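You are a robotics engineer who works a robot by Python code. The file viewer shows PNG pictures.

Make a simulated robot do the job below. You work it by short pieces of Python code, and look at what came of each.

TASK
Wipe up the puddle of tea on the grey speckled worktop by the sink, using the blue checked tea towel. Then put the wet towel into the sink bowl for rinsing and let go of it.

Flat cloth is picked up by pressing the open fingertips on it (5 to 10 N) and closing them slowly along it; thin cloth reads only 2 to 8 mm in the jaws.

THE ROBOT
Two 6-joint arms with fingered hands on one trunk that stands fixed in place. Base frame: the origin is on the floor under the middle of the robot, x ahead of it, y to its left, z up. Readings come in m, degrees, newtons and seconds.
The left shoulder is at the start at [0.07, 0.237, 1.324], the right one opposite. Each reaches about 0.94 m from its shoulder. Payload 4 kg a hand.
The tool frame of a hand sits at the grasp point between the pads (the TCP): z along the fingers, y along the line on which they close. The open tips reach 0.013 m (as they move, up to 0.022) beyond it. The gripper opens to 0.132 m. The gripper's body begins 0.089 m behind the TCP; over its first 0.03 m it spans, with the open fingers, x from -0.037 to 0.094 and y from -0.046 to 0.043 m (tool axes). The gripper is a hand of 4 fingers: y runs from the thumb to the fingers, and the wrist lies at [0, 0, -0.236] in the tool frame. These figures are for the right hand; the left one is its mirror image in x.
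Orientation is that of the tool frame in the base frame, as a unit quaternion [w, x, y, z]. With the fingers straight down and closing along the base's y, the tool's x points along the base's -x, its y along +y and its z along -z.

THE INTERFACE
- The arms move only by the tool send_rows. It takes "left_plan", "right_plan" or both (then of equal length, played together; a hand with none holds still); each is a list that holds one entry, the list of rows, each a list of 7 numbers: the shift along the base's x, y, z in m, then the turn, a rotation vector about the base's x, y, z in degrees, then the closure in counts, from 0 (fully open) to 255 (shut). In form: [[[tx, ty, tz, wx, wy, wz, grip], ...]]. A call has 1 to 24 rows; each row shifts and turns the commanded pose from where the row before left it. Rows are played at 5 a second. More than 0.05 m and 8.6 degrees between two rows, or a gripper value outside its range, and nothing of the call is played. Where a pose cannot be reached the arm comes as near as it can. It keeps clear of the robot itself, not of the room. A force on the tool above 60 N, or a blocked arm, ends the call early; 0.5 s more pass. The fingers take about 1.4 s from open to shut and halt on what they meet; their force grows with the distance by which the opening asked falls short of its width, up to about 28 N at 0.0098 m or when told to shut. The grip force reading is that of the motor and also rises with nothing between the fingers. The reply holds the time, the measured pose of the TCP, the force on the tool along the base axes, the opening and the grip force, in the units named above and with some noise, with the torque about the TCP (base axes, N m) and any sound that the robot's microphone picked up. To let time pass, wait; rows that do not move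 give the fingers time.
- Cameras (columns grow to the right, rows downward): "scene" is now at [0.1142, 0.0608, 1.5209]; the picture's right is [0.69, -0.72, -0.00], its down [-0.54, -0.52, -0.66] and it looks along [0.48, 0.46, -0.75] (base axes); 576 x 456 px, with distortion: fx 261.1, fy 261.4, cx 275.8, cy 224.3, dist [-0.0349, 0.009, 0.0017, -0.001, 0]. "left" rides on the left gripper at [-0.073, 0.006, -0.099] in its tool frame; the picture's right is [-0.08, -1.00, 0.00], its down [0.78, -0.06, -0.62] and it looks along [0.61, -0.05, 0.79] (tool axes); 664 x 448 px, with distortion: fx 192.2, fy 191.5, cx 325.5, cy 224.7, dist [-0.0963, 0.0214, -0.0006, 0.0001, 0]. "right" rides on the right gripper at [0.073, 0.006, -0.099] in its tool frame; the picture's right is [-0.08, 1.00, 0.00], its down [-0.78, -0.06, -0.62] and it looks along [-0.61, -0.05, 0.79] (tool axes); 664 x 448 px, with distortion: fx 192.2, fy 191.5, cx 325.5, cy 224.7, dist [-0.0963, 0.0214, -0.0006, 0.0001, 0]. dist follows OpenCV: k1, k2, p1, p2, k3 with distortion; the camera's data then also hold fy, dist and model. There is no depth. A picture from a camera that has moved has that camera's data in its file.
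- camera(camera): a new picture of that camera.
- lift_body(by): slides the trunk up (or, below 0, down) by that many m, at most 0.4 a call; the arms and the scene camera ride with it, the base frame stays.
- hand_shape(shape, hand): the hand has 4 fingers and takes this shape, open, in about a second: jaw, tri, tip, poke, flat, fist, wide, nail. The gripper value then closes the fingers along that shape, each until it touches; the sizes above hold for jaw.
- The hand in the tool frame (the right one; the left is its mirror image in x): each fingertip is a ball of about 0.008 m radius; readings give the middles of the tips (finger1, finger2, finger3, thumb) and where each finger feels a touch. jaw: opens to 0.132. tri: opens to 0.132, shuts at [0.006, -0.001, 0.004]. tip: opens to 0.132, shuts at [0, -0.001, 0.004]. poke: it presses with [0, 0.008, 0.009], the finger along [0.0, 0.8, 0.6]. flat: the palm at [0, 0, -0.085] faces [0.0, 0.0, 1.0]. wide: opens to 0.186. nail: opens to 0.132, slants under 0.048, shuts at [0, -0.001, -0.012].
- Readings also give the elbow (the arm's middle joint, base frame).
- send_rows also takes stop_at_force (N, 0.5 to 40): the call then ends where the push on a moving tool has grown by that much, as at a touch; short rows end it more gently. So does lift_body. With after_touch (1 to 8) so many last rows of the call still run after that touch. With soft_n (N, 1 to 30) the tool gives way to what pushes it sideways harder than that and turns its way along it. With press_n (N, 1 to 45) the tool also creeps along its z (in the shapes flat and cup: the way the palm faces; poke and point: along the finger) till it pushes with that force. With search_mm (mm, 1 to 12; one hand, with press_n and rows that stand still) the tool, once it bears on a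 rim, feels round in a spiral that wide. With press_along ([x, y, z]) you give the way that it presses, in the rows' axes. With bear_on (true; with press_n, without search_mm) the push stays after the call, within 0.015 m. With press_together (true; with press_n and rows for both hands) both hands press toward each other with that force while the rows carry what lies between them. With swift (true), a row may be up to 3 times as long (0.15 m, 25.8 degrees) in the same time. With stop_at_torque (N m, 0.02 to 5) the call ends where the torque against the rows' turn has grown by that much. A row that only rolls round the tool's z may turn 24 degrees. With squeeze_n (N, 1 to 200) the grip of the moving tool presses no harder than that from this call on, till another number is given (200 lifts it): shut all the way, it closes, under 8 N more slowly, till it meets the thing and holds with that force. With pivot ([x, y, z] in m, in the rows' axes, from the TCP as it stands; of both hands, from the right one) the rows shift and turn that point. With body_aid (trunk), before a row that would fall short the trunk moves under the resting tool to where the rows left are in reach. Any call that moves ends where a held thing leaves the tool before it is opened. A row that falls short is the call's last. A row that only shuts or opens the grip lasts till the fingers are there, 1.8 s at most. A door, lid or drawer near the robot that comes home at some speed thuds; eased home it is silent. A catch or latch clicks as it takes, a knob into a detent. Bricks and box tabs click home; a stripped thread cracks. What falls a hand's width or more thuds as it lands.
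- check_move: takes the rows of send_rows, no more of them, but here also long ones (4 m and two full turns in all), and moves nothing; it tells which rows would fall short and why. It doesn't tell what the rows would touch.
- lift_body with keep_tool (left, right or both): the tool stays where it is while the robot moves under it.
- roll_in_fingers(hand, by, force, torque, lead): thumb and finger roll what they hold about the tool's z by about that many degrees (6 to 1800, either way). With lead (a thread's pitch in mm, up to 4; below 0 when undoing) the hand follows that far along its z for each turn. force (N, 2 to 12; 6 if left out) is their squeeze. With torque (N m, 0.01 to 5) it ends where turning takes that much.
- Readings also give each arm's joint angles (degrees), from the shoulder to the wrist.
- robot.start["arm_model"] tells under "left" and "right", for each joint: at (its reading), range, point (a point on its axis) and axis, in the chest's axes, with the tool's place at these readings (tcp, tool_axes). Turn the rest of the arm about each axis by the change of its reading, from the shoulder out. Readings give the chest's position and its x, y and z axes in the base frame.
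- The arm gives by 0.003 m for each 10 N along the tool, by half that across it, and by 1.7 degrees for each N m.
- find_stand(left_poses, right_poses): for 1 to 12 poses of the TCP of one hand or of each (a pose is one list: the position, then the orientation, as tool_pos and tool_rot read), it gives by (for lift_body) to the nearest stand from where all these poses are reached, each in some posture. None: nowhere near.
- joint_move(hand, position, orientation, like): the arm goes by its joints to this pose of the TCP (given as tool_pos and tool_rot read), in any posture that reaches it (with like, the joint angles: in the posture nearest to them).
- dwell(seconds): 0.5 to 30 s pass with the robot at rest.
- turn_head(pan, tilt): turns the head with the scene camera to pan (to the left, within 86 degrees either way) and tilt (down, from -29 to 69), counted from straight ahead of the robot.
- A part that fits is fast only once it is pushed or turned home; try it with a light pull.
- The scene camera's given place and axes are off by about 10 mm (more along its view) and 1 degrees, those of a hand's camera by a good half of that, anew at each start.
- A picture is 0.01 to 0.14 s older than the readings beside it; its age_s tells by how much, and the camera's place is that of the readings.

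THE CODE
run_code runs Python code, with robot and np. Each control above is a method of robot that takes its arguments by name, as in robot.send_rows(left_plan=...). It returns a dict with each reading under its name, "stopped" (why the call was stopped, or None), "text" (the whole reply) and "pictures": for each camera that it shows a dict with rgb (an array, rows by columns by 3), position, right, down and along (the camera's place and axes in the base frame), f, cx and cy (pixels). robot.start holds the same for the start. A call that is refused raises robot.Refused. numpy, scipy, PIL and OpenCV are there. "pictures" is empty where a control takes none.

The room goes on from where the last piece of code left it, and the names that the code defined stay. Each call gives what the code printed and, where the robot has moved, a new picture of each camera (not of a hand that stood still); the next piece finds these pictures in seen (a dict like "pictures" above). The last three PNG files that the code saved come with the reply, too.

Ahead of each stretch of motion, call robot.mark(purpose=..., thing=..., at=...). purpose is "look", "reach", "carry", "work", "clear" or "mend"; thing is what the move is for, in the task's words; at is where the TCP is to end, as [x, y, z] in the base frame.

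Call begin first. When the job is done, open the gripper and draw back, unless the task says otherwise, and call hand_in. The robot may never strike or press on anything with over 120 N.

Request:
begin()

```text
The code runs in /workdir/runs/start0.
t: 0.0
left_tool_pos: [0.6996, 0.2364, 1.0103]
left_tool_rot: [0.0, -0.001, 1.0, 0.0]
left_contact_force: [0.7, -0.5, 1.2]
left_moment: [0.02, -0.01, 0.01]
left_opening: 0.1317
left_grip_force: 0.1
left_shape: jaw
left_fingertips: [[-0.023, 0.073, 0.0053], [0.0004, 0.074, 0.0047], [0.0233, 0.0741, 0.0052], [-0.0006, -0.0763, 0.0043]]
left_joint angles: [53.1, 0.0, 0.0, 61.5, 0.0, -114.6, 90.0]
left_elbow: [0.3748, 0.2371, 1.134]
right_tool_pos: [0.3305, -0.3328, 1.1121]
right_tool_rot: [0.0, 0.0, 1.0, 0.0]
right_contact_force: [0.5, -0.7, -0.1]
right_moment: [0.01, 0.0, -0.02]
right_opening: 0.132
right_grip_force: 0.0
right_shape: jaw
right_fingertips: [[0.0231, 0.0744, 0.0051], [-0.0001, 0.0749, 0.0053], [-0.023, 0.075, 0.0043], [-0.0003, -0.0753, 0.0042]]
right_joint angles: [-2.7, 111.1, 0.0, 143.6, 100.6, -71.5, -37.6]
right_elbow: [0.108, -0.5695, 1.4532]
trunk travel left (down, up): [-0.806, 0.134]
chest position: [-0.0002, 0.0005, 1.3242]
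chest axes: [[1.0, 0.0, -0.0003], [0.0, 1.0, 0.0], [0.0003, 0.0, 1.0]]
head pan, tilt: [43.7, 48.7]
at 0 s; pictures: scene, right, left
```

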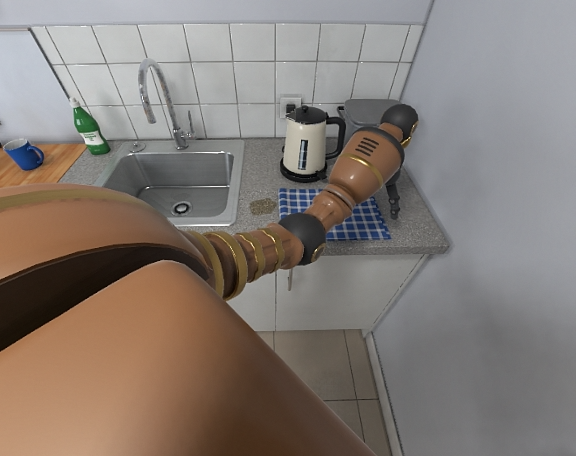

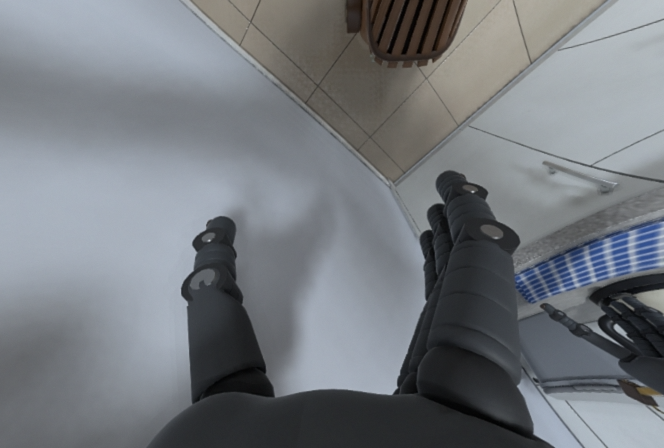

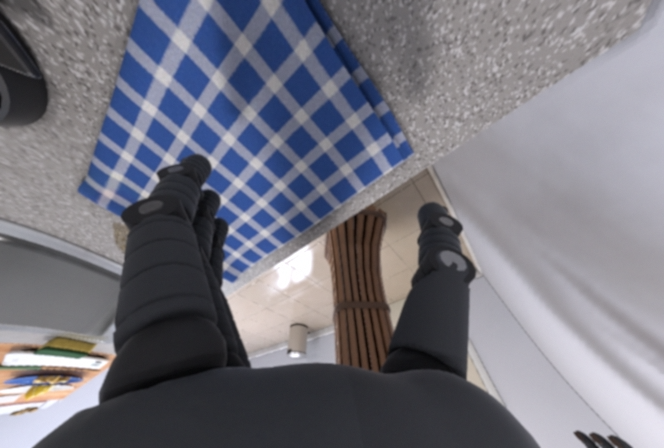

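```python
import numpy as np, cv2
from PIL import Image
print(robot.start.keys())
for k,v in robot.start['pictures'].items():
    print(k,{a:b for a,b in v.items() if a!='rgb'})
print(robot.start['arm_model'])
P0=robot.start['pictures']
def save(img,name,s=2,box=None):
    im=Image.fromarray(np.asarray(img).astype(np.uint8))
    if box: im=im.crop(box)
    im=im.resize((int(im.width*s),int(im.height*s)),Image.LANCZOS); im.save(name)
save(P0['scene']['rgb'],'s.png',3.5,(60,30,480,300))
save(P0['left']['rgb'],'l.png',2)
save(P0['right']['rgb'],'r.png',2)
```

```text
dict_keys(['stopped', 'text', 't', 'left_tool_pos', 'left_tool_rot', 'left_contact_force', 'left_moment', 'left_opening', 'left_grip_force', 'left_shape', 'left_fingertips', 'left_joint angles', 'left_elbow', 'right_tool_pos', 'right_tool_rot', 'right_contact_force', 'right_moment', 'right_opening', 'right_grip_force', 'right_shape', 'right_fingertips', 'right_joint angles', 'right_elbow', 'trunk travel left (down, up)', 'chest position', 'chest axes', 'head pan, tilt', 'pictures', 'arm_model'])
scene {'position': array([0.1142, 0.0608, 1.5209]), 'right': array([ 6.904e-01, -7.235e-01, -3.000e-04]), 'down': array([-0.5439, -0.5188, -0.6596]), 'along': array([ 0.477 ,  0.4555, -0.7516]), 'f': 261.1, 'cx': 275.8, 'cy': 224.3, 'fy': 261.4, 'dist': array([-0.0349,  0.009 ,  0.0017, -0.001 ,  0.    ]), 'model': 'radial', 'age_s': 0.047}
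right {'position': array([ 0.2585, -0.3262,  1.2106]), 'right': array([ 7.520e-02,  9.972e-01, -5.000e-04]), 'down': array([ 0.7851, -0.0589,  0.6166]), 'along': array([ 0.6148, -0.0468, -0.7873]), 'f': 192.2, 'cx': 325.5, 'cy': 224.7, 'fy': 191.5, 'dist': array([-0.0963,  0.0214, -0.0006,  0.0001,  0.    ]), 'model': 'radial', 'age_s': 0.036}
left {'position': array([0.7734, 0.2426, 1.1096]), 'right': array([ 0.0772, -0.997 , -0.0016]), 'down': array([-0.785 , -0.0617,  0.6164]), 'along': array([-0.6146, -0.0463, -0.7875]), 'f': 192.2, 'cx': 325.5, 'cy': 224.7, 'fy': 191.5, 'dist': array([-0.0963,  0.0214, -0.0006,  0.0001,  0.    ]), 'model': 'radial', 'age_s': 0.042}
{'left': {'at': [53.1, 0.0, 0.0, 61.54, 0.0, -114.64, 90.0], 'range': [[-66.0, 170.0], [-23.0, 147.0], [0.0, 0.0], [2.0, 144.0], [-164.0, 164.0], [-115.0, 115.0], [-172.0, 172.0]], 'point': [[0.0696, 0.1638, 0.0003], [0.0696, 0.2368, 0.0003], [0.1556, 0.2368, -0.0643], [0.375, 0.2368, -0.1898], [0.4874, 0.2368, -0.1726], [0.6985, 0.2368, -0.0757], [0.6985, 0.2368, -0.1307]], 'axis': [[0.0, -1.0, 0.0], [0.6002, 0.0, 0.7999], [0.0, 0.0, 0.0], [0.0001, -1.0, 0.0], [-0.9088, 0.0, -0.4172], [0.0, -1.0, 0.0], [-0.0004, 0.0, 1.0]], 'slides': [False, False, False, False, False, False, False], 'tcp': [0.6986, 0.2368, -0.3121], 'tool_axes': [[-1.0, -0.0001, -0.0004], [-0.0001, 1.0, 0.0], [0.0004, 0.0, -1.0]]}, 'right': {'at': [-2.73, 111.1, 0.0, 143.6, 100.64, -71.46, -37.62], 'range': [[-66.0, 170.0], [-23.0, 147.0], [0.0, 0.0], [2.0, 144.0], [-164.0, 164.0], [-115.0, 115.0], [-172.0, 172.0]], 'point': [[0.0696, -0.1637, 0.0003], [0.0696, -0.2367, 0.0003], [0.0714, -0.337, 0.039], [0.1069, -0.571, 0.1277], [0.1957, -0.5063, 0.0985], [0.3302, -0.3318, 0.0247], [0.3302, -0.3318, -0.0303]], 'axis': [[0.0, -1.0, 0.0],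 [-0.9989, 0.0, 0.0473], [0.0, 0.0, 0.0], [0.0441, 0.3601, 0.9319], [0.5791, 0.7509, -0.3176], [0.7919, -0.6106, 0.0004], [0.0006, 0.0001, -1.0]], 'slides': [False, False, False, False, False, False, False], 'tcp': [0.3303, -0.3318, -0.2116], 'tool_axes': [[-1.0, 0.0002, -0.0006], [0.0002, 1.0, 0.0001], [0.0006, 0.0001, -1.0]]}}
at 0 s; pictures: s.png, l.png, r.png
```

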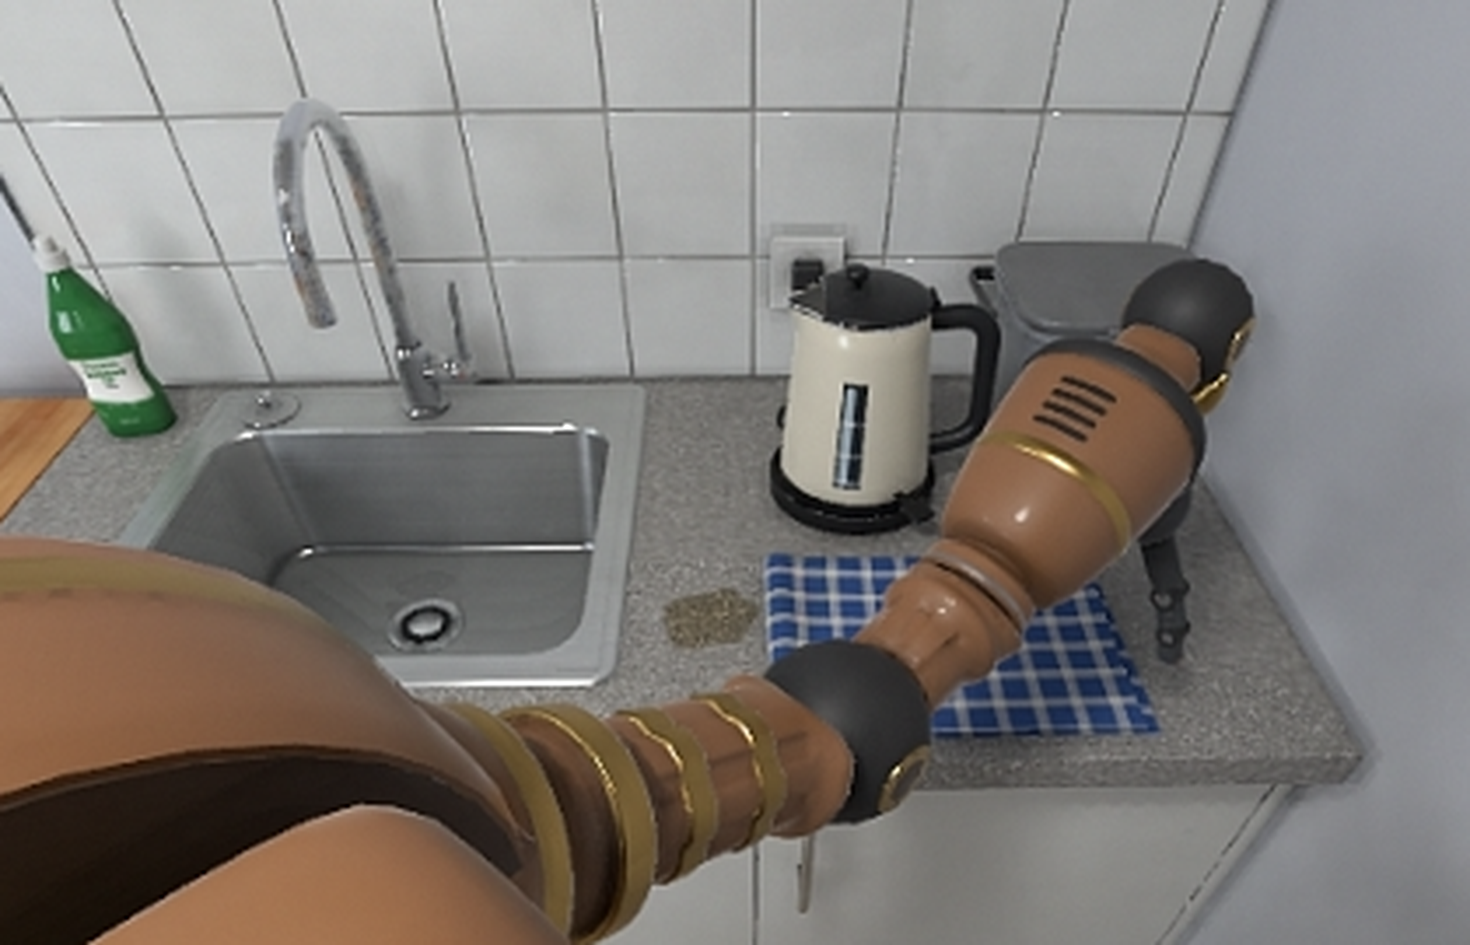

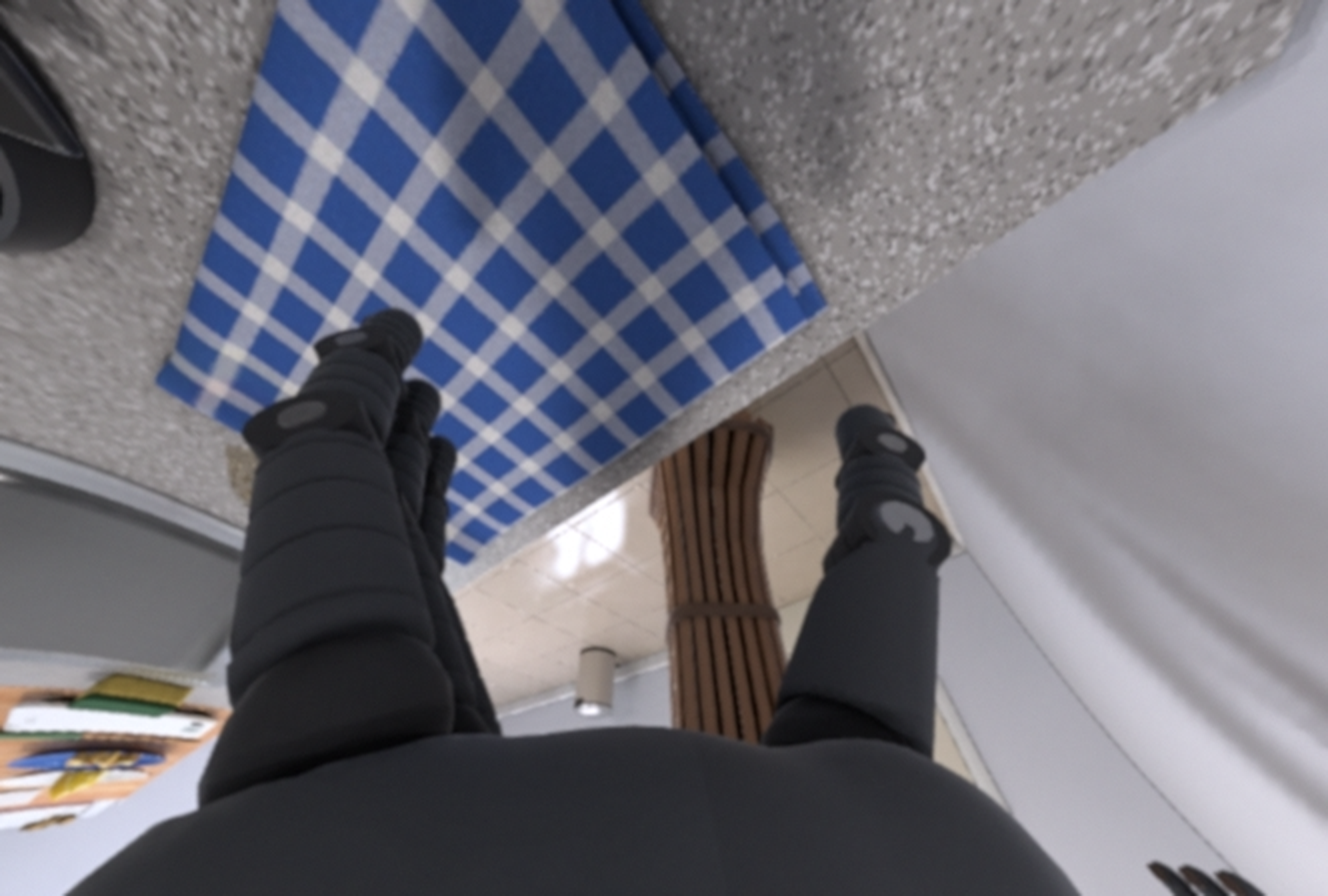

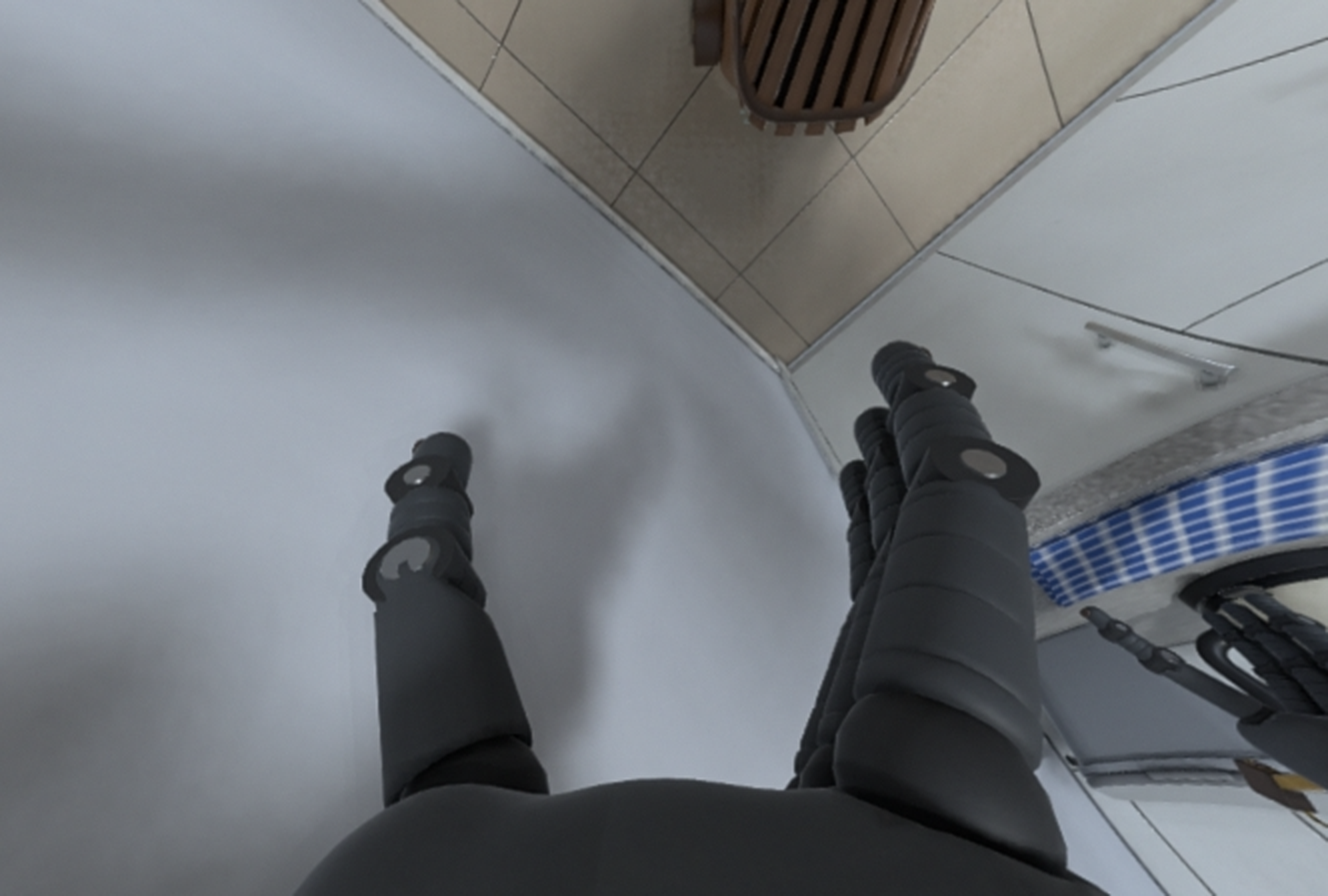

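```python
def ray(p,u,v):
    K=np.array([[p['f'],0,p['cx']],[0,p['fy'],p['cy']],[0,0,1.]])
    x,y=cv2.undistortPointsIter(np.array([[[u,v]]],float),K,np.array(p['dist']),None,None,(cv2.TERM_CRITERIA_COUNT|cv2.TERM_CRITERIA_EPS,100,1e-10))[0,0]
    d=x*np.array(p['right'])+y*np.array(p['down'])+np.array(p['along'])
    return np.array(p['position']),d/np.linalg.norm(d)
def onz(p,u,v,z):
    o,d=ray(p,u,v); return o+d*(z-o[2])/d[2]
def tri(*rs):
    A=np.zeros((3,3));b=np.zeros(3)
    for o,d in rs:
        M=np.eye(3)-np.outer(d,d);A+=M;b+=M@o
    x=np.linalg.solve(A,b)
    return x,[round(float(np.linalg.norm(np.cross(x-o,d))),4) for o,d in rs]
def proj(p,X):
    X=np.atleast_2d(X)-p['position']
    R=np.array([p['right'],p['down'],p['along']]);c=X@R.T
    K=np.array([[p['f'],0,p['cx']],[0,p['fy'],p['cy']],[0,0,1.]])
    return cv2.projectPoints(c,np.zeros(3),np.zeros(3),K,np.array(p['dist']))[0][:,0]
np.set_printoptions(precision=4,suppress=True)
S,L,Rr=P0['scene'],P0['left'],P0['right']
sp=lambda X,Y:(60+X/3.5-.5,30+Y/3.5-.5)
print(tri(ray(S,*sp(766,556)),ray(L,78.5,190)))
print(tri(ray(S,*sp(1158,730)),ray(L,414,152.5)))
for z in (0.88,0.9,0.92):
  print('z',z)
  for n,(X,Y) in dict(tBL=(766,556),tFR=(1158,730),pud=(710,618),pudL=(664,620),pudR=(757,610),pudB=(720,588),pudF=(700,648),sinkFR=(608,684),sinkBR=(645,385),bowlBR=(608,432),bowlFR=(580,650),bowlBL=(228,435),ket=(850,532),cFR=(1362,757),cF=(930,760),tap=(425,412),back=(700,378)).items():
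    print(n,onz(S,*sp(X,Y),z))
  for n,(u,v) in dict(tBL=(78.5,190),tFR=(414,152.5),tFL=(231,282),pud=(118,235),cFR=(645,12)).items(): print(' L',n,onz(L,u,v,z))
```

```text
(array([0.6438, 0.5553, 0.9006]), [0.0055, 0.0055])
(array([0.7156, 0.1435, 0.8963]), [0.004, 0.004])
z 0.88
tBL [0.6561 0.565  0.88  ]
tFR [0.7283 0.149  0.88  ]
pud [0.5497 0.5413 0.88  ]
pudL [0.5162 0.5723 0.88  ]
pudR [0.5901 0.5153 0.88  ]
pudB [0.5873 0.565  0.88  ]
pudF [0.5143 0.519  0.88  ]
sinkFR [0.4232 0.5479 0.88  ]
sinkBR [0.7946 0.9137 0.88  ]
bowlBR [0.6906 0.8653 0.88  ]
bowlFR [0.4327 0.6008 0.88  ]
bowlBL [0.3629 1.208  0.88  ]
ket [0.7484 0.5259 0.88  ]
cFR [0.8267 0.0019 0.88  ]
cF [0.5594 0.2781 0.88  ]
tap [0.56   1.0703 0.88  ]
back [0.8565 0.8738 0.88  ]
 L tBL [0.6301 0.5967 0.88  ]
 L tFR [0.7127 0.1317 0.88  ]
 L tFL [0.428  0.4125 0.88  ]
 L pud [0.5421 0.5918 0.88  ]
 L cFR [ 0.8365 -0.0155  0.88  ]
z 0.9
tBL [0.6392 0.5493 0.9   ]
tFR [0.7091 0.1462 0.9   ]
pud [0.5361 0.5263 0.9   ]
pudL [0.5037 0.5564 0.9   ]
pudR [0.5753 0.5011 0.9   ]
pudB [0.5725 0.5493 0.9   ]
pudF [0.5018 0.5047 0.9   ]
sinkFR [0.4135 0.5327 0.9   ]
sinkBR [0.7734 0.8871 0.9   ]
bowlBR [0.6726 0.8402 0.9   ]
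bowlFR [0.4228 0.584  0.9   ]
bowlBL [0.3551 1.1722 0.9   ]
ket [0.7286 0.5114 0.9   ]
cFR [0.8045 0.0038 0.9   ]
cF [0.5455 0.2713 0.9   ]
tap [0.5461 1.0388 0.9   ]
back [0.8333 0.8484 0.9   ]
 L tBL [0.6426 0.5659 0.9   ]
 L tFR [0.718  0.1413 0.9   ]
 L tFL [0.4581 0.3977 0.9   ]
 L pud [0.5622 0.5614 0.9   ]
 L cFR [0.831 0.007 0.9  ]
z 0.92
tBL [0.6222 0.5335 0.92  ]
tFR [0.6899 0.1435 0.92  ]
pud [0.5225 0.5113 0.92  ]
pudL [0.4911 0.5404 0.92  ]
pudR [0.5604 0.4869 0.92  ]
pudB [0.5577 0.5336 0.92  ]
pudF [0.4893 0.4904 0.92  ]
sinkFR [0.4039 0.5175 0.92  ]
sinkBR [0.7521 0.8605 0.92  ]
bowlBR [0.6547 0.8151 0.92  ]
bowlFR [0.4128 0.5671 0.92  ]
bowlBL [0.3474 1.1364 0.92  ]
ket [0.7088 0.4969 0.92  ]
cFR [0.7823 0.0056 0.92  ]
cF [0.5316 0.2645 0.92  ]
tap [0.5322 1.0073 0.92  ]
back [0.8101 0.8231 0.92  ]
 L tBL [0.6551 0.535  0.92  ]
 L tFR [0.7232 0.151  0.92  ]
 L tFL [0.4882 0.3829 0.92  ]
 L pud [0.5824 0.531  0.92  ]
 L cFR [0.8255 0.0295 0.92  ]
at 0 s; pictures: none, as the robot has not moved
```

```python
ang=np.radians(44.0)
W=np.array([np.cos(ang),np.sin(ang),0]); U=np.array([np.sin(ang),-np.cos(ang),0])  # U to the right along the counter, W into it
def uw(X): X=np.asarray(X); return np.array([X@U,X@W])
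def B(u,w,z): return u*U+w*W+np.array([0,0,z])
def top(p,name,z=0.9,ur=(-0.65,0.65),wr=(0.5,1.25),res=0.001,grid=0.05):
    us=np.arange(ur[0],ur[1],res); ws=np.arange(wr[1],wr[0],-res)
    uu,ww=np.meshgrid(us,ws); X=uu[...,None]*U+ww[...,None]*W+np.array([0,0,z])
    X=X.reshape(-1,3)-p['position']; c=X@np.array([p['right'],p['down'],p['along']]).T
    zc=np.maximum(c[:,2],1e-3); x=c[:,0]/zc;y=c[:,1]/zc;r2=x*x+y*y
    k1,k2,p1,p2,k3=p['dist']; f=1+k1*r2+k2*r2**2
    xd=x*f+2*p1*x*y+p2*(r2+2*x*x); yd=y*f+p1*(r2+2*y*y)+2*p2*x*y
    mx=(p['f']*xd+p['cx']); my=(p['fy']*yd+p['cy']); bad=(c[:,2]<0.01)|(r2>9); mx[bad]=-10
    im=cv2.remap(np.ascontiguousarray(p['rgb']).astype(np.uint8),mx.reshape(uu.shape).astype(np.float32),my.reshape(uu.shape).astype(np.float32),cv2.INTER_CUBIC)
    if grid:
        for u in np.arange(np.ceil(ur[0]/grid)*grid,ur[1],grid):
            x=int(round((u-ur[0])/res)); cv2.putText(im,'%.2f'%u,(x-14,12),0,0.38,(255,0,0),1)
            for w in np.arange(np.ceil(wr[0]/grid)*grid,wr[1],grid):
                y=int(round((wr[1]-w)/res)); cv2.drawMarker(im,(x,y),(255,0,0),0,5,1)
        for w in np.arange(np.ceil(wr[0]/grid)*grid,wr[1],grid):
            y=int(round((wr[1]-w)/res)); cv2.putText(im,'%.2f'%w,(0,y+4),0,0.38,(255,0,0),1)
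    if name: Image.fromarray(im).save(name)
    return im
top(S,'ts.png'); top(L,'tl.png',ur=(-0.3,0.65))
print(uw(robot.start['left_tool_pos']), uw([0.07,0.237,0]))
```

```text
[0.3159 0.6675] [-0.1219  0.215 ]
at 0 s; pictures: ts.png, tl.png
```

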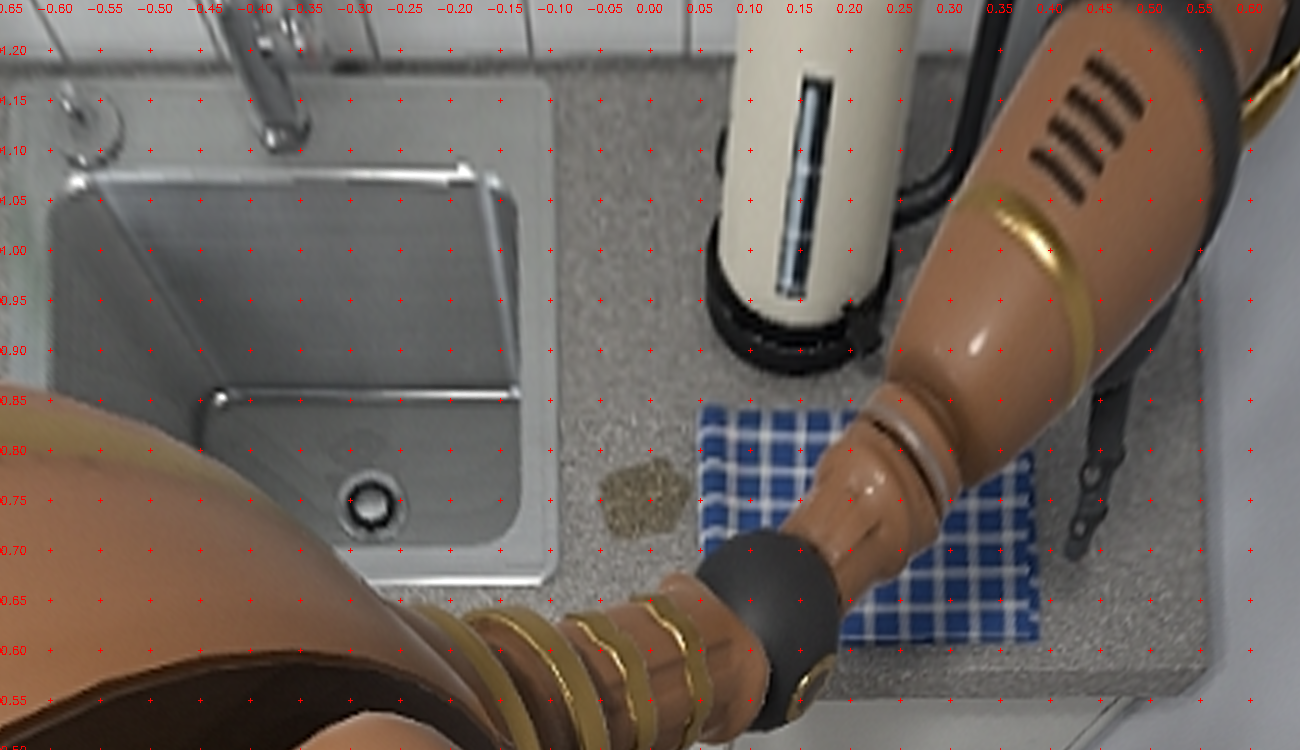

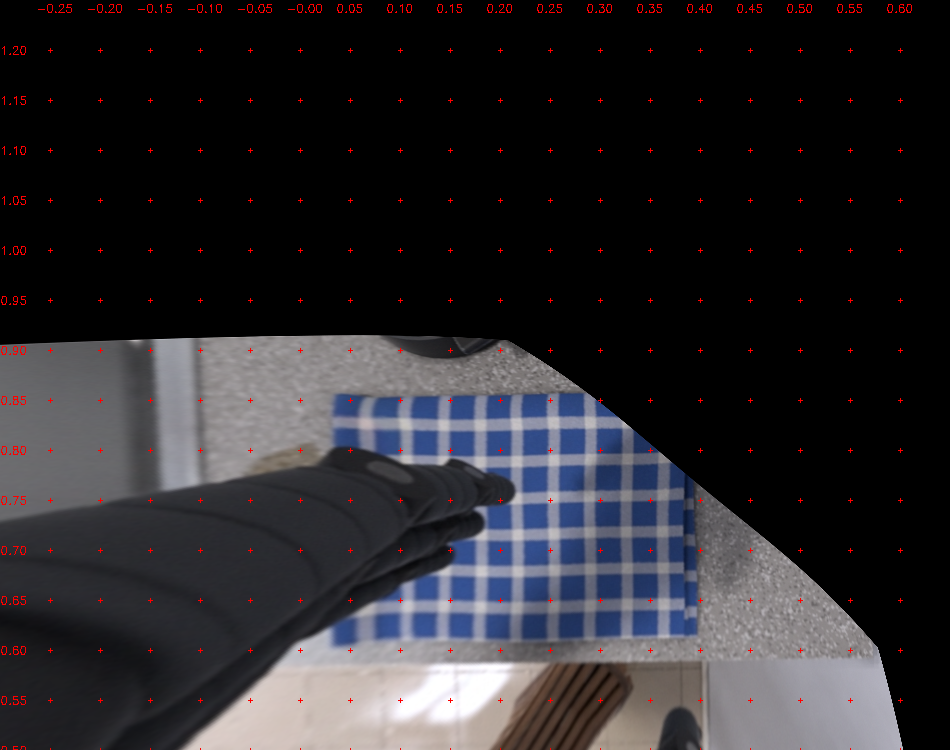

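```python
from scipy.spatial.transform import Rotation as Rot
def q2R(q): return Rot.from_quat([q[1],q[2],q[3],q[0]])
def R2q(R): q=R.as_quat(); return [q[3],q[0],q[1],q[2]]
R0=q2R([0,0,1,0])
def ori(yaw=44,tilt=0,tiltdir=None):
    # tilt: fingers swing toward the horizontal direction tiltdir (deg, base)
    R=Rot.from_euler('z',yaw,degrees=True)*R0
    if tilt:
        a=np.radians(44 if tiltdir is None else tiltdir); ax=np.array([np.sin(a),-np.cos(a),0])
        R=Rot.from_rotvec(ax*np.radians(tilt))*R
    return R
st=robot.start
def cur(): return np.array(st['left_tool_pos']),q2R(st['left_tool_rot'])
def seg(p0,Ra,p1,Rb,n,g0,g1=None,ease=True):
    g1=g0 if g1 is None else g1
    t=np.linspace(0,1,n+1); s=(0.5*(1-np.cos(np.pi*t))*0.6+0.4*t) if ease else t
    rv=(Rb*Ra.inv()).as_rotvec(degrees=True)
    return [[*map(float,(p1-p0)*d),*map(float,rv*d),float(g0+(g1-g0)*tt)] for d,tt in zip(np.diff(s),t[1:])]
def chk(poses,g=0):
    p,R=cur(); rows=[]
    for p1,R1 in poses:
        rows+=seg(p,R,p1,R1,1,g); p,R=p1,R1
    print(robot.check_move(left_plan=[rows])['text'])
print(ori(44,30).apply([0,0,1]), ori(44).apply([0,1,0]))
chk([(B(.2,.727,.95),ori()),(B(.2,.727,.92),ori()),(B(0,.75,.95),ori()),(B(-.05,.79,.92),ori()),(B(-.05,.71,.92),ori()),(B(-.05,.75,1.18),ori(44,40)),(B(-.3,.85,1.18),ori(44,40)),(B(-.3,.85,.95),ori(44,20))])
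# tap spout for assumed u
for nm,px in dict(spout=(320,326),toparc=(312,100),base=(425,412),ketTop=(858,272)).items():
    o,d=ray(S,*sp(*px))
    for u in ((-0.37,) if nm!='ketTop' else (0.15,)):
        t=(u-o@U)/(d@U); X=o+t*d; print(nm,uw(X),X[2])
for z in (0.76,0.72,0.70): print(z,uw(onz(S,*sp(425,624),z)),uw(onz(S,*sp(450,546),z)))
```

```text
[ 0.3597  0.3473 -0.866 ] [-0.6947  0.7193  0.    ]
left hand would fall short: row 6, 7, 8 (row 6: the arm can't take that pose from this posture; short by 0.093 m and 14.0 degrees; the last pose is in reach with the trunk moved by 0.05 m; with body_aid the robot looks for a place from which the rows are in reach)
left fingertips at the last pose, as now bent (base frame): [[0.368, 0.876, 0.954], [0.352, 0.861, 0.946], [0.337, 0.846, 0.938], [0.456, 0.753, 0.947]]
spout [-0.37    0.9373] 1.1044906425405228
toparc [-0.37    1.0777] 1.2539287161756678
base [-0.37    1.1195] 0.896819541444964
ketTop [0.15   1.0972] 1.079441179387902
0.76 [-0.3513  0.8854] [-0.3524  1.026 ]
0.72 [-0.3716  0.9254] [-0.3728  1.0734]
0.7 [-0.3818  0.9454] [-0.383   1.0971]
at 0 s; pictures: scene
```

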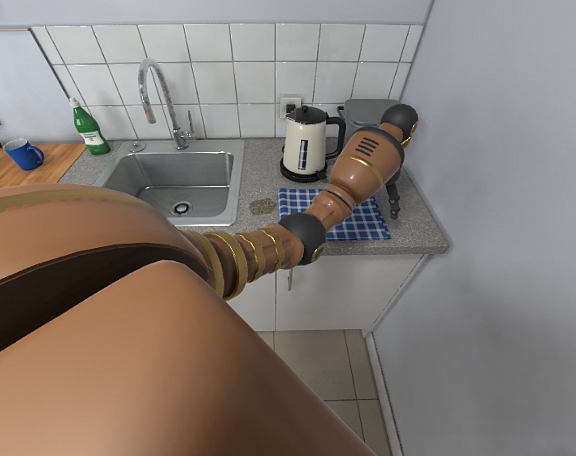

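```python
from scipy.optimize import least_squares
M=robot.start['arm_model']['left']
def fk(q,chest=1.3242):
    R=Rot.identity(); t=np.zeros(3); pts=[]
    for i in range(7):
        a=np.array(M['axis'][i]); p=np.array(M['point'][i]); pts.append(R.apply(p)+t)
        if np.linalg.norm(a)<.5: continue
        Ri=Rot.from_rotvec(a/np.linalg.norm(a)*np.radians(q[i]-M['at'][i]))
        t=R.apply(p-Ri.apply(p))+t; R=R*Ri
    c=np.array([0,0,chest])
    return R.apply(M['tcp'])+t+c, R*Rot.from_matrix(np.array(M['tool_axes']).T), np.array(pts)+c
def ik(p,R,q0=None,chest=1.3242):
    q0=np.array(M['at'] if q0 is None else q0,float); idx=[0,1,3,4,5,6]
    def f(x):
        q=q0.copy();q[idx]=x; pp,RR,_=fk(q,chest); return np.r_[pp-p,0.3*(RR*R.inv()).as_rotvec()]
    s=least_squares(f,q0[idx]); q=q0.copy(); q[idx]=s.x
    return q,np.linalg.norm(s.fun)
print(np.array(M['range']).T)
for ch in (1.324,1.40,1.45):
    print('chest',ch); q=None
    for nm,p,R in [('grasp',B(.2,.727,.92),ori()),('w1',B(0.03,.75,.93),ori()),('w2',B(-.05,.79,.92),ori()),('w3',B(-.05,.71,.92),ori()),('up',B(-.05,.75,1.15),ori(44,30)),('up45',B(-.05,.75,1.15),ori(44,45)),('sink',B(-.3,.83,1.15),ori(60,35,70)),('down',B(-.3,.85,.95),ori(60,10,70))]:
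        q,e=ik(p,R,q,ch); el=fk(q,ch)[2][3]; print(nm,q.round(0),round(e,4),uw(el),el[2].round(3))
```

```text
[[ -66.  -23.    0.    2. -164. -115. -172.]
 [ 170.  147.    0.  144.  164.  115.  172.]]
chest 1.324
grasp [  42.   13.    0.   64.   10. -107.  128.] 0.0 [-0.0018  0.4581] 1.088
w1 [  28.   36.    0.   79.   33. -109.  128.] 0.0 [-0.1585  0.4766] 1.081
w2 [  26.   45.    0.   72.   40. -102.  121.] 0.0 [-0.2073  0.489 ] 1.108
w3 [   9.   52.    0.   93.   52. -101.  136.] 0.0 [-0.2778  0.4578] 1.11
up [  5.  90.   0. 116.  64. -84. 160.] 0.0007 [-0.3582  0.4859] 1.327
up45 [ -1.  90.   0. 124.  45. -83. 172.] 0.0158 [-0.3581  0.486 ] 1.324
sink [  5.  90.   0.  80.  59. -86. 142.] 0.0721 [-0.3582  0.4859] 1.327
down [-50. 106.   0.  61. 123. -47. 120.] 0.0 [-0.303   0.5228] 1.364
chest 1.4
grasp [ 41.  12.   0.  54.   9. -95. 127.] 0.0 [-0.0012  0.4492] 1.156
w1 [ 25.  32.   0.  72.  29. -99. 124.] 0.0 [-0.15    0.4594] 1.138
w2 [ 24.  40.   0.  63.  36. -93. 117.] 0.0 [-0.1895  0.4767] 1.163
w3 [  8.  45.   0.  85.  44. -95. 131.] 0.0 [-0.257   0.4365] 1.152
up [-10.  94.   0. 116.  59. -71. 168.] 0.0 [-0.3546  0.4882] 1.42
up45 [-15.  90.   0. 123.  36. -74. 180.] 0.0085 [-0.3588  0.4853] 1.392
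sink [ -9.  90.   0.  81.  59. -74. 150.] 0.0699 [-0.3584  0.4857] 1.395
down [  9.  63.   0.  52.  57. -74. 117.] 0.0 [-0.3136  0.4776] 1.247
chest 1.45
grasp [ 42.  11.   0.  44.   9. -86. 126.] 0.0 [0.0058 0.4493] 1.209
w1 [ 25.  30.   0.  65.  27. -92. 122.] 0.0 [-0.1387  0.4516] 1.18
w2 [ 25.  37.   0.  55.  33. -86. 114.] 0.0 [-0.1712  0.4728] 1.205
w3 [  8.  40.   0.  79.  39. -90. 127.] 0.0 [-0.2389  0.4249] 1.183
up [-26. 106.   0. 114.  58. -54. 181.] 0.0 [-0.3184  0.5059] 1.527
up45 [-30. 101.   0. 121.  31. -62. 197.] 0.0 [-0.3321  0.5031] 1.495
sink [-19.  90.   0.  82.  57. -65. 157.] 0.0602 [-0.3593  0.4848] 1.44
down [ 15.  57.   0.  43.  51. -69. 112.] 0.0 [-0.2833  0.4817] 1.271
at 0 s; pictures: none, as the robot has not moved
```

```python
for ch in (1.45,):
  for tilt,td in ((0,90),(15,100),(25,110),(30,130)):
    print('chest',ch,tilt,td); q=None
    for nm,p,R in [('w2',B(0,.76,.92),ori()),('up1',B(0,.76,1.05),ori(44,tilt/2,td)),('up',B(-.02,.77,1.15),ori(44,tilt,td)),('mid',B(-.15,.82,1.15),ori(44,tilt,td)),('sink',B(-.27,.86,1.13),ori(44,tilt,td)),('sink',B(-.3,.86,1.05),ori(44,tilt,td)),('down',B(-.32,.86,.9),ori(44,tilt,td))]:
        q,e=ik(p,R,q,ch); el=fk(q,ch)[2][3]; print(nm,q.round(0),round(e,4),uw(el),el[2].round(3))
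```

```text
chest 1.45 0 90
w2 [ 24.  32.   0.  62.  29. -90. 120.] 0.0 [-0.1554  0.4556] 1.185
up1 [  26.   39.    0.   78.   37. -106.  126.] 0.0 [-0.183  0.479] 1.214
up [  32.   46.    0.   82.   43. -116.  128.] 0.0 [-0.1971  0.5072] 1.255
mid [  27.   61.    0.   70.   54. -106.  116.] 0.0 [-0.2725  0.5091] 1.309
sink [ 33.  64.   0.  47.  50. -98.  95.] 0.0 [-0.2778  0.5183] 1.337
sink [ 34.  60.   0.  33.  46. -88.  87.] 0.0 [-0.2591  0.5212] 1.322
down [ 37.  52.   0.  10.  42. -65.  77.] 0.0342 [-0.2172  0.525 ] 1.296
chest 1.45 15 100
w2 [ 24.  32.   0.  62.  29. -90. 120.] 0.0 [-0.1554  0.4556] 1.185
up1 [  26.   36.    0.   81.   26. -109.  126.] 0.0 [-0.1675  0.4713] 1.202
up [  32.   39.    0.   88.   21. -121.  124.] 0.0 [-0.1629  0.4952] 1.229
mid [  24.   58.    0.   80.   39. -108.  120.] 0.0 [-0.2685  0.501 ] 1.289
sink [ 18.  68.   0.  64.  48. -93. 109.] 0.0 [-0.3111  0.4964] 1.331
sink [ 15.  64.   0.  56.  46. -83. 105.] 0.0 [-0.3044  0.4882] 1.305
down [ 39.  49.   0.  10.  27. -57.  86.] 0.003 [-0.197   0.5257] 1.286
chest 1.45 25 110
w2 [ 24.  32.   0.  62.  29. -90. 120.] 0.0 [-0.1554  0.4556] 1.185
up1 [  27.   33.    0.   80.   18. -111.  124.] 0.0 [-0.1466  0.4686] 1.197
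up [  34.   32.    0.   85.    1. -124.  115.] 0.0 [-0.1205  0.487 ] 1.215
mid [  27.   51.    0.   80.   21. -114.  116.] 0.0 [-0.2327  0.5014] 1.264
sink [ 20.  63.   0.  68.  33. -98. 110.] 0.0 [-0.2922  0.4977] 1.308
sink [ 16.  60.   0.  60.  31. -87. 109.] 0.0 [-0.2897  0.4867] 1.285
down [ 33.  46.   0.  20.  14. -60.  99.] 0.0 [-0.1956  0.51  ] 1.259
chest 1.45 30 130
w2 [ 24.  32.   0.  62.  29. -90. 120.] 0.0 [-0.1554  0.4556] 1.185
up1 [  31.   30.    0.   74.   13. -115.  121.] 0.0 [-0.1221  0.4757] 1.203
up [  41.   27.    0.   74.  -10. -128.  108.] 0.0 [-0.0791  0.4957] 1.23
mid [  36.   44.    0.   69.    5. -120.  105.] 0.0 [-0.1752  0.5149] 1.26
sink [  34.   54.    0.   56.   12. -106.   99.] 0.0 [-0.228   0.5199] 1.292
sink [ 31.  52.   0.  46.  12. -94. 100.] 0.0 [-0.2256  0.5122] 1.277
down [ 42.  44.   0.  10.   1. -63. 100.] 0.022 [-0.1627  0.5277] 1.278
at 0 s; pictures: none, as the robot has not moved
```

```python
def show(r):
    global st; st=r
    p=np.array(r['left_tool_pos'])
    print('t',r['t'],'stopped',r['stopped'],'uw',uw(p),'z',p[2],'F',r['left_contact_force'],'M',r['left_moment'],'open',r['left_opening'],'gf',r['left_grip_force'],'q',r['left_joint angles'])
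    print('   tips',r['left_fingertips'])
    for k in r:
        if 'touch' in k or 'sound' in k or 'mean' in k: print('  ',k,r[k])
def go(p1,R1,n,g0,g1=None,ease=True,**kw):
    p,R=cur(); r=robot.send_rows(left_plan=[seg(p,R,np.array(p1),R1,n,g0,g1,ease)],**kw); show(r); return r
tgt=B(0.205,0.727,0.955)
robot.mark(purpose='reach',thing='blue checked tea towel',at=[float(x) for x in B(0.205,0.727,0.92)])
r=robot.lift_body(by=0.12,keep_tool='left'); show(r); print(r['text'])
if r['stopped'] is None:
    r=go(tgt,ori(44),8,0)
```

```text
t 2.4 stopped None uw [0.3161 0.6675] z 1.0099 F [-0.2, -0.3, 0.5] M [-0.03, -0.01, 0.01] open 0.1317 gf 0.0 q [47.9, 0.0, 0.0, 50.8, 0.0, -98.7, 90.0]
   tips [[-0.023, 0.073, 0.0053], [0.0004, 0.074, 0.0047], [0.0233, 0.0741, 0.0052], [-0.0006, -0.0763, 0.0043]]
t: 2.4
left_tool_pos: [0.6997, 0.2363, 1.0099]
left_tool_rot: [-0.001, -0.001, 1.0, 0.0]
left_contact_force: [-0.2, -0.3, 0.5]
left_moment: [-0.03, -0.01, 0.01]
left_opening: 0.1317
left_grip_force: 0.0
left_shape: jaw
left_fingertips: [[-0.023, 0.073, 0.0053], [0.0004, 0.074, 0.0047], [0.0233, 0.0741, 0.0052], [-0.0006, -0.0763, 0.0043]]
left_joint angles: [47.9, 0.0, 0.0, 50.8, 0.0, -98.7, 90.0]
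left_elbow: [0.3563, 0.2376, 1.2242]
right_tool_pos: [0.331, -0.3321, 1.2296]
right_tool_rot: [0.0, 0.0, 1.0, 0.001]
right_contact_force: [0.2, -0.1, 0.0]
right_moment: [-0.03, -0.01, 0.03]
right_opening: 0.132
right_grip_force: 0.1
right_shape: jaw
right_fingertips: [[0.0231, 0.0744, 0.0051], [-0.0001, 0.0749, 0.0053], [-0.023, 0.075, 0.0043], [-0.0003, -0.0753, 0.0042]]
right_joint angles: [-2.8, 111.2, 0.0, 143.6, 100.6, -71.3, -37.6]
right_elbow: [0.1068, -0.5715, 1.5711]
trunk travel left (down, up): [-0.926, 0.014]
chest position: [0.0002, -0.0001, 1.4439]
chest axes: [[1.0, -0.0001, -0.0003], [0.0001, 1.0, 0.0], [0.0003, 0.0, 1.0]]
head pan, tilt: [43.7, 48.7]
t 4.5 stopped None uw [0.2041 0.7286] z 0.9561 F [1.2, 0.1, -0.4] M [0.04, 0.03, 0.02] open 0.1317 gf 0.1 q [41.3, 11.9, 0.0, 52.0, 8.9, -93.8, 126.6]
   tips [[-0.023, 0.073, 0.0053], [0.0004, 0.074, 0.0047], [0.0233, 0.0741, 0.0052], [-0.0006, -0.0763, 0.0043]]
at 4 s; pictures: scene, right, left
```

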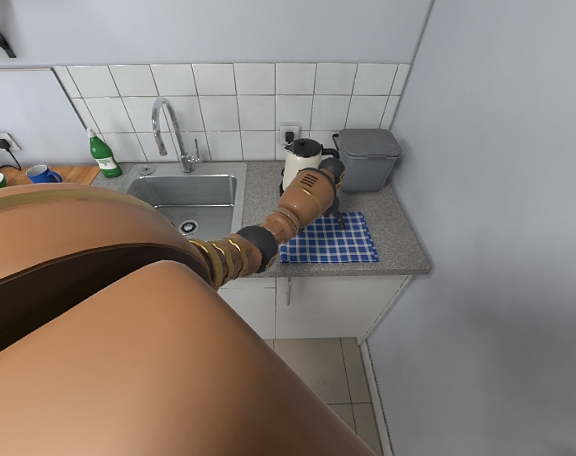

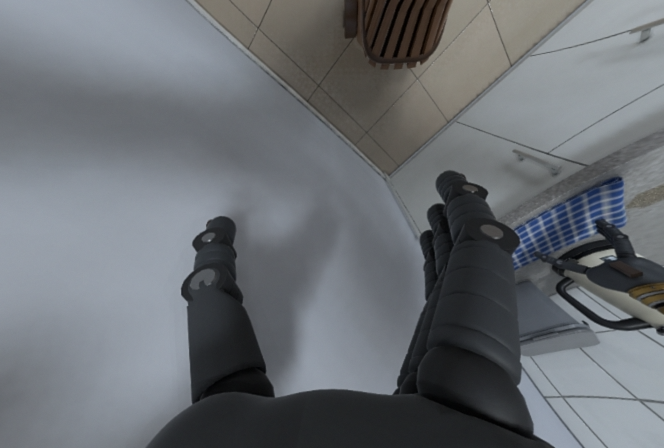

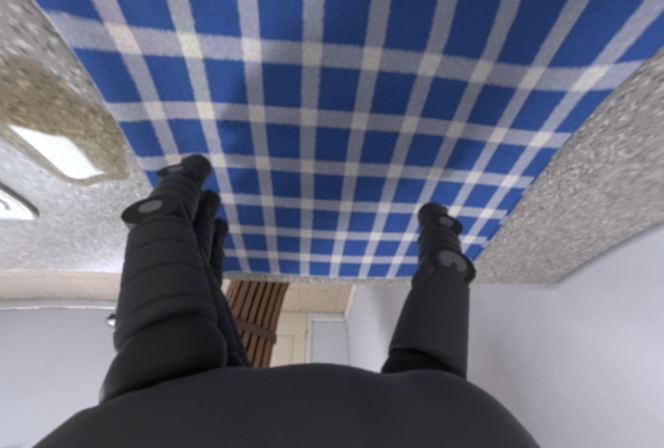

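```python
P1=dict(seen)
top(P1['left'],'tl.png',z=0.908,ur=(-0.2,0.5),wr=(0.5,0.95),res=0.0007)
r=go(B(0.205,0.727,0.905),ori(44),10,0,ease=False,stop_at_force=4)
print(r['text'])
```

```text
t 6.5 stopped stopped in row 8 (left hand): the force on the tool changed by as much as was asked; the commanded pose now lies on the row's line, as far along as the tool got uw [0.2053 0.7261] z 0.9274 F [-1.3, 0.4, 2.5] M [-0.01, 0.02, 0.01] open 0.1318 gf 0.0 q [41.7, 11.2, 0.0, 46.6, 8.3, -88.8, 126.1]
   tips [[-0.023, 0.073, 0.0053], [0.0004, 0.074, 0.0047], [0.0233, 0.0741, 0.0052], [0.0007, -0.0758, 0.0031]]
t: 6.5
left_tool_pos: [0.6649, 0.3567, 0.9274]
left_tool_rot: [0.0, -0.373, 0.928, 0.001]
left_contact_force: [-1.3, 0.4, 2.5]
left_moment: [-0.01, 0.02, 0.01]
left_opening: 0.1318
left_grip_force: 0.0
left_shape: jaw
left_fingertips: [[-0.023, 0.073, 0.0053], [0.0004, 0.074, 0.0047], [0.0233, 0.0741, 0.0052], [0.0007, -0.0758, 0.0031]]
left_joint angles: [41.7, 11.2, 0.0, 46.6, 8.3, -88.8, 126.1]
left_elbow: [0.3287, 0.3059, 1.2001]
right_tool_pos: [0.3314, -0.332, 1.2299]
right_tool_rot: [0.0, 0.0, 1.0, 0.0]
right_contact_force: [-0.3, -0.2, 0.1]
right_moment: [0.01, 0.03, 0.02]
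right_opening: 0.132
right_grip_force: 0.0
right_shape: jaw
right_fingertips: [[0.0231, 0.0744, 0.0051], [-0.0001, 0.0749, 0.0053], [-0.023, 0.075, 0.0043], [-0.0003, -0.0753, 0.0042]]
right_joint angles: [-2.9, 111.7, 0.0, 143.6, 100.9, -70.9, -37.7]
right_elbow: [0.1084, -0.5717, 1.5743]
left joints allow a turn about the tool's z of: [290.0, -40.0]
trunk travel left (down, up): [-0.926, 0.014]
chest position: [0.0007, 0.0, 1.4438]
chest axes: [[1.0, -0.0001, -0.0006], [0.0001, 1.0, 0.0], [0.0006, 0.0, 1.0]]
head pan, tilt: [43.7, 48.7]
stopped in row 8 (left hand): the force on the tool changed by as much as was asked; the commanded pose now lies on the row's line, as far along as the tool got
at 7 s; pictures: scene, left, tl.png
```

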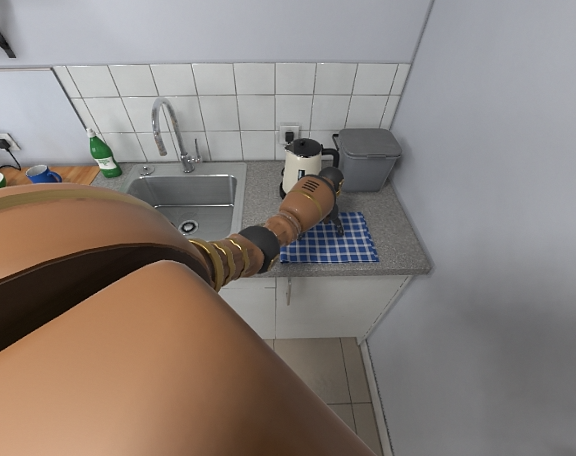

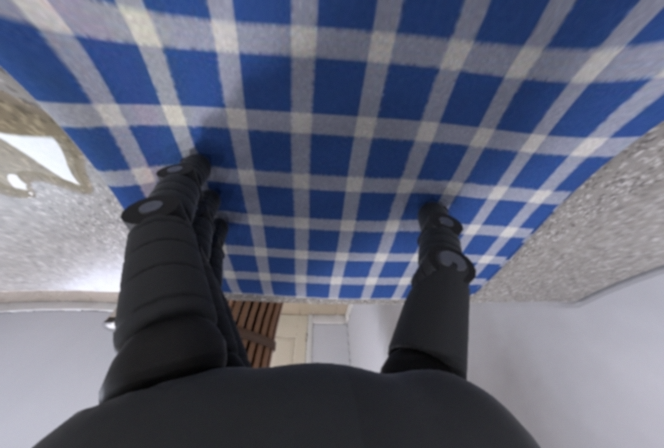

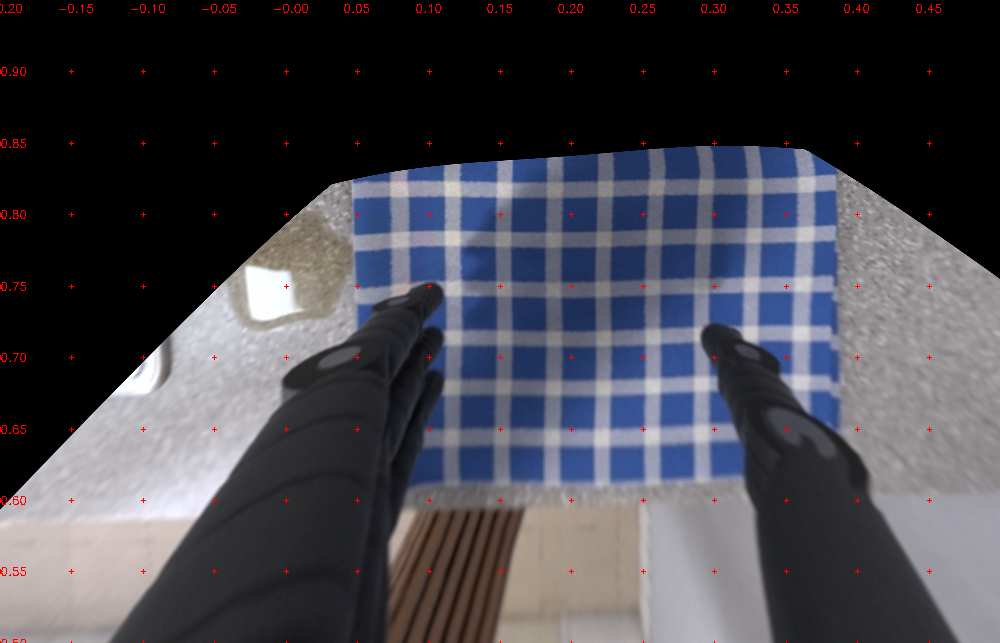

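```python
rows=[[0,0,0,0,0,0,0]]*3+[[0,0,0,0,0,0,float(g)] for g in np.linspace(0,255,20)[1:]]+[[0,0,0,0,0,0,255]]*2
r=robot.send_rows(left_plan=[rows],press_n=7); show(r); print(r['text'])
```

```text
t 15.3 stopped None uw [0.2046 0.7259] z 0.9248 F [-0.2, -0.2, 7.5] M [0.03, 0.09, 0.03] open 0.0153 gf 28.5 q [41.9, 11.2, 0.0, 45.7, 8.1, -88.1, 126.0]
   tips [[-0.0233, 0.0105, 0.003], [-0.0001, 0.0124, 0.0027], [0.0227, 0.0107, 0.0031], [-0.0002, -0.0103, -0.0002]]
   left_mean force [-0.11, -0.06, 6.22]
   right_mean force [0.04, 0.04, 0.08]
t: 15.3
left_tool_pos: [0.6643, 0.3571, 0.9248]
left_tool_rot: [0.001, -0.373, 0.928, 0.001]
left_contact_force: [-0.2, -0.2, 7.5]
left_mean force: [-0.11, -0.06, 6.22]
left_moment: [0.03, 0.09, 0.03]
left_opening: 0.0153
left_grip_force: 28.5
left_shape: jaw
left_fingertips: [[-0.0233, 0.0105, 0.003], [-0.0001, 0.0124, 0.0027], [0.0227, 0.0107, 0.0031], [-0.0002, -0.0103, -0.0002]]
left_joint angles: [41.9, 11.2, 0.0, 45.7, 8.1, -88.1, 126.0]
left_elbow: [0.3254, 0.3063, 1.2041]
right_tool_pos: [0.3291, -0.3335, 1.2315]
right_tool_rot: [0.0, 0.0, 1.0, 0.0]
right_contact_force: [1.1, 0.3, 1.0]
right_mean force: [0.04, 0.04, 0.08]
right_moment: [-0.02, 0.01, -0.01]
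right_opening: 0.132
right_grip_force: 0.0
right_shape: jaw
right_fingertips: [[0.0231, 0.0744, 0.0051], [-0.0001, 0.0749, 0.0053], [-0.023, 0.075, 0.0043], [-0.0003, -0.0753, 0.0042]]
right_joint angles: [-2.9, 111.7, 0.0, 143.6, 100.9, -70.9, -37.7]
right_elbow: [0.1084, -0.5717, 1.5743]
left joints allow a turn about the tool's z of: [290.0, -40.0]
trunk travel left (down, up): [-0.926, 0.014]
chest position: [-0.002, -0.0011, 1.4434]
chest axes: [[1.0, -0.0001, 0.0008], [0.0001, 1.0, 0.0007], [-0.0008, -0.0007, 1.0]]
head pan, tilt: [43.7, 48.7]
at 15 s; pictures: scene, left
```

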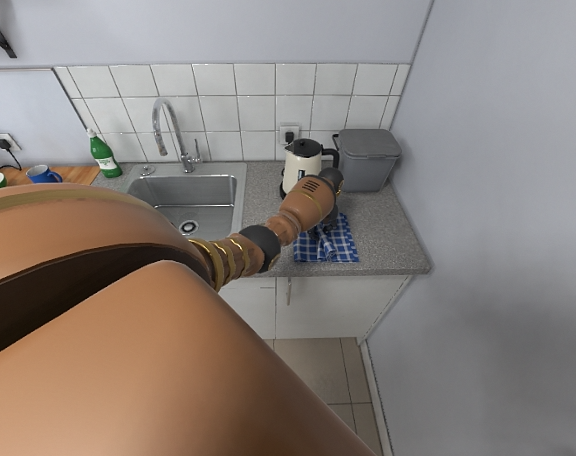

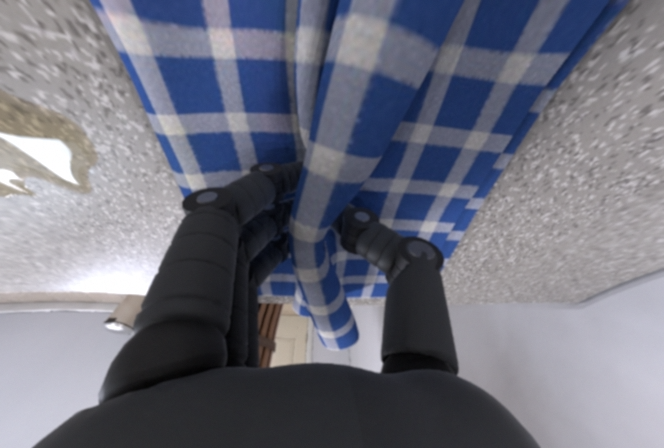

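```python
P2=dict(seen)
a=top(P2['scene'],None,z=0.911,ur=(-0.2,0.4),wr=(0.55,1.0),res=0.001)
b=top(P2['left'],None,z=0.911,ur=(-0.2,0.4),wr=(0.55,1.0),res=0.001)
c=top(S,None,z=0.911,ur=(-0.2,0.4),wr=(0.55,1.0),res=0.001)
d=top(P1['left'],None,z=0.911,ur=(-0.2,0.4),wr=(0.55,1.0),res=0.001)
Image.fromarray(np.vstack([np.hstack([a,b]),np.hstack([c,d])])).save('t.png')
save(P2['scene']['rgb'],'s.png',6,(230,130,410,290))
```

```text
at 15 s; pictures: t.png, s.png
```

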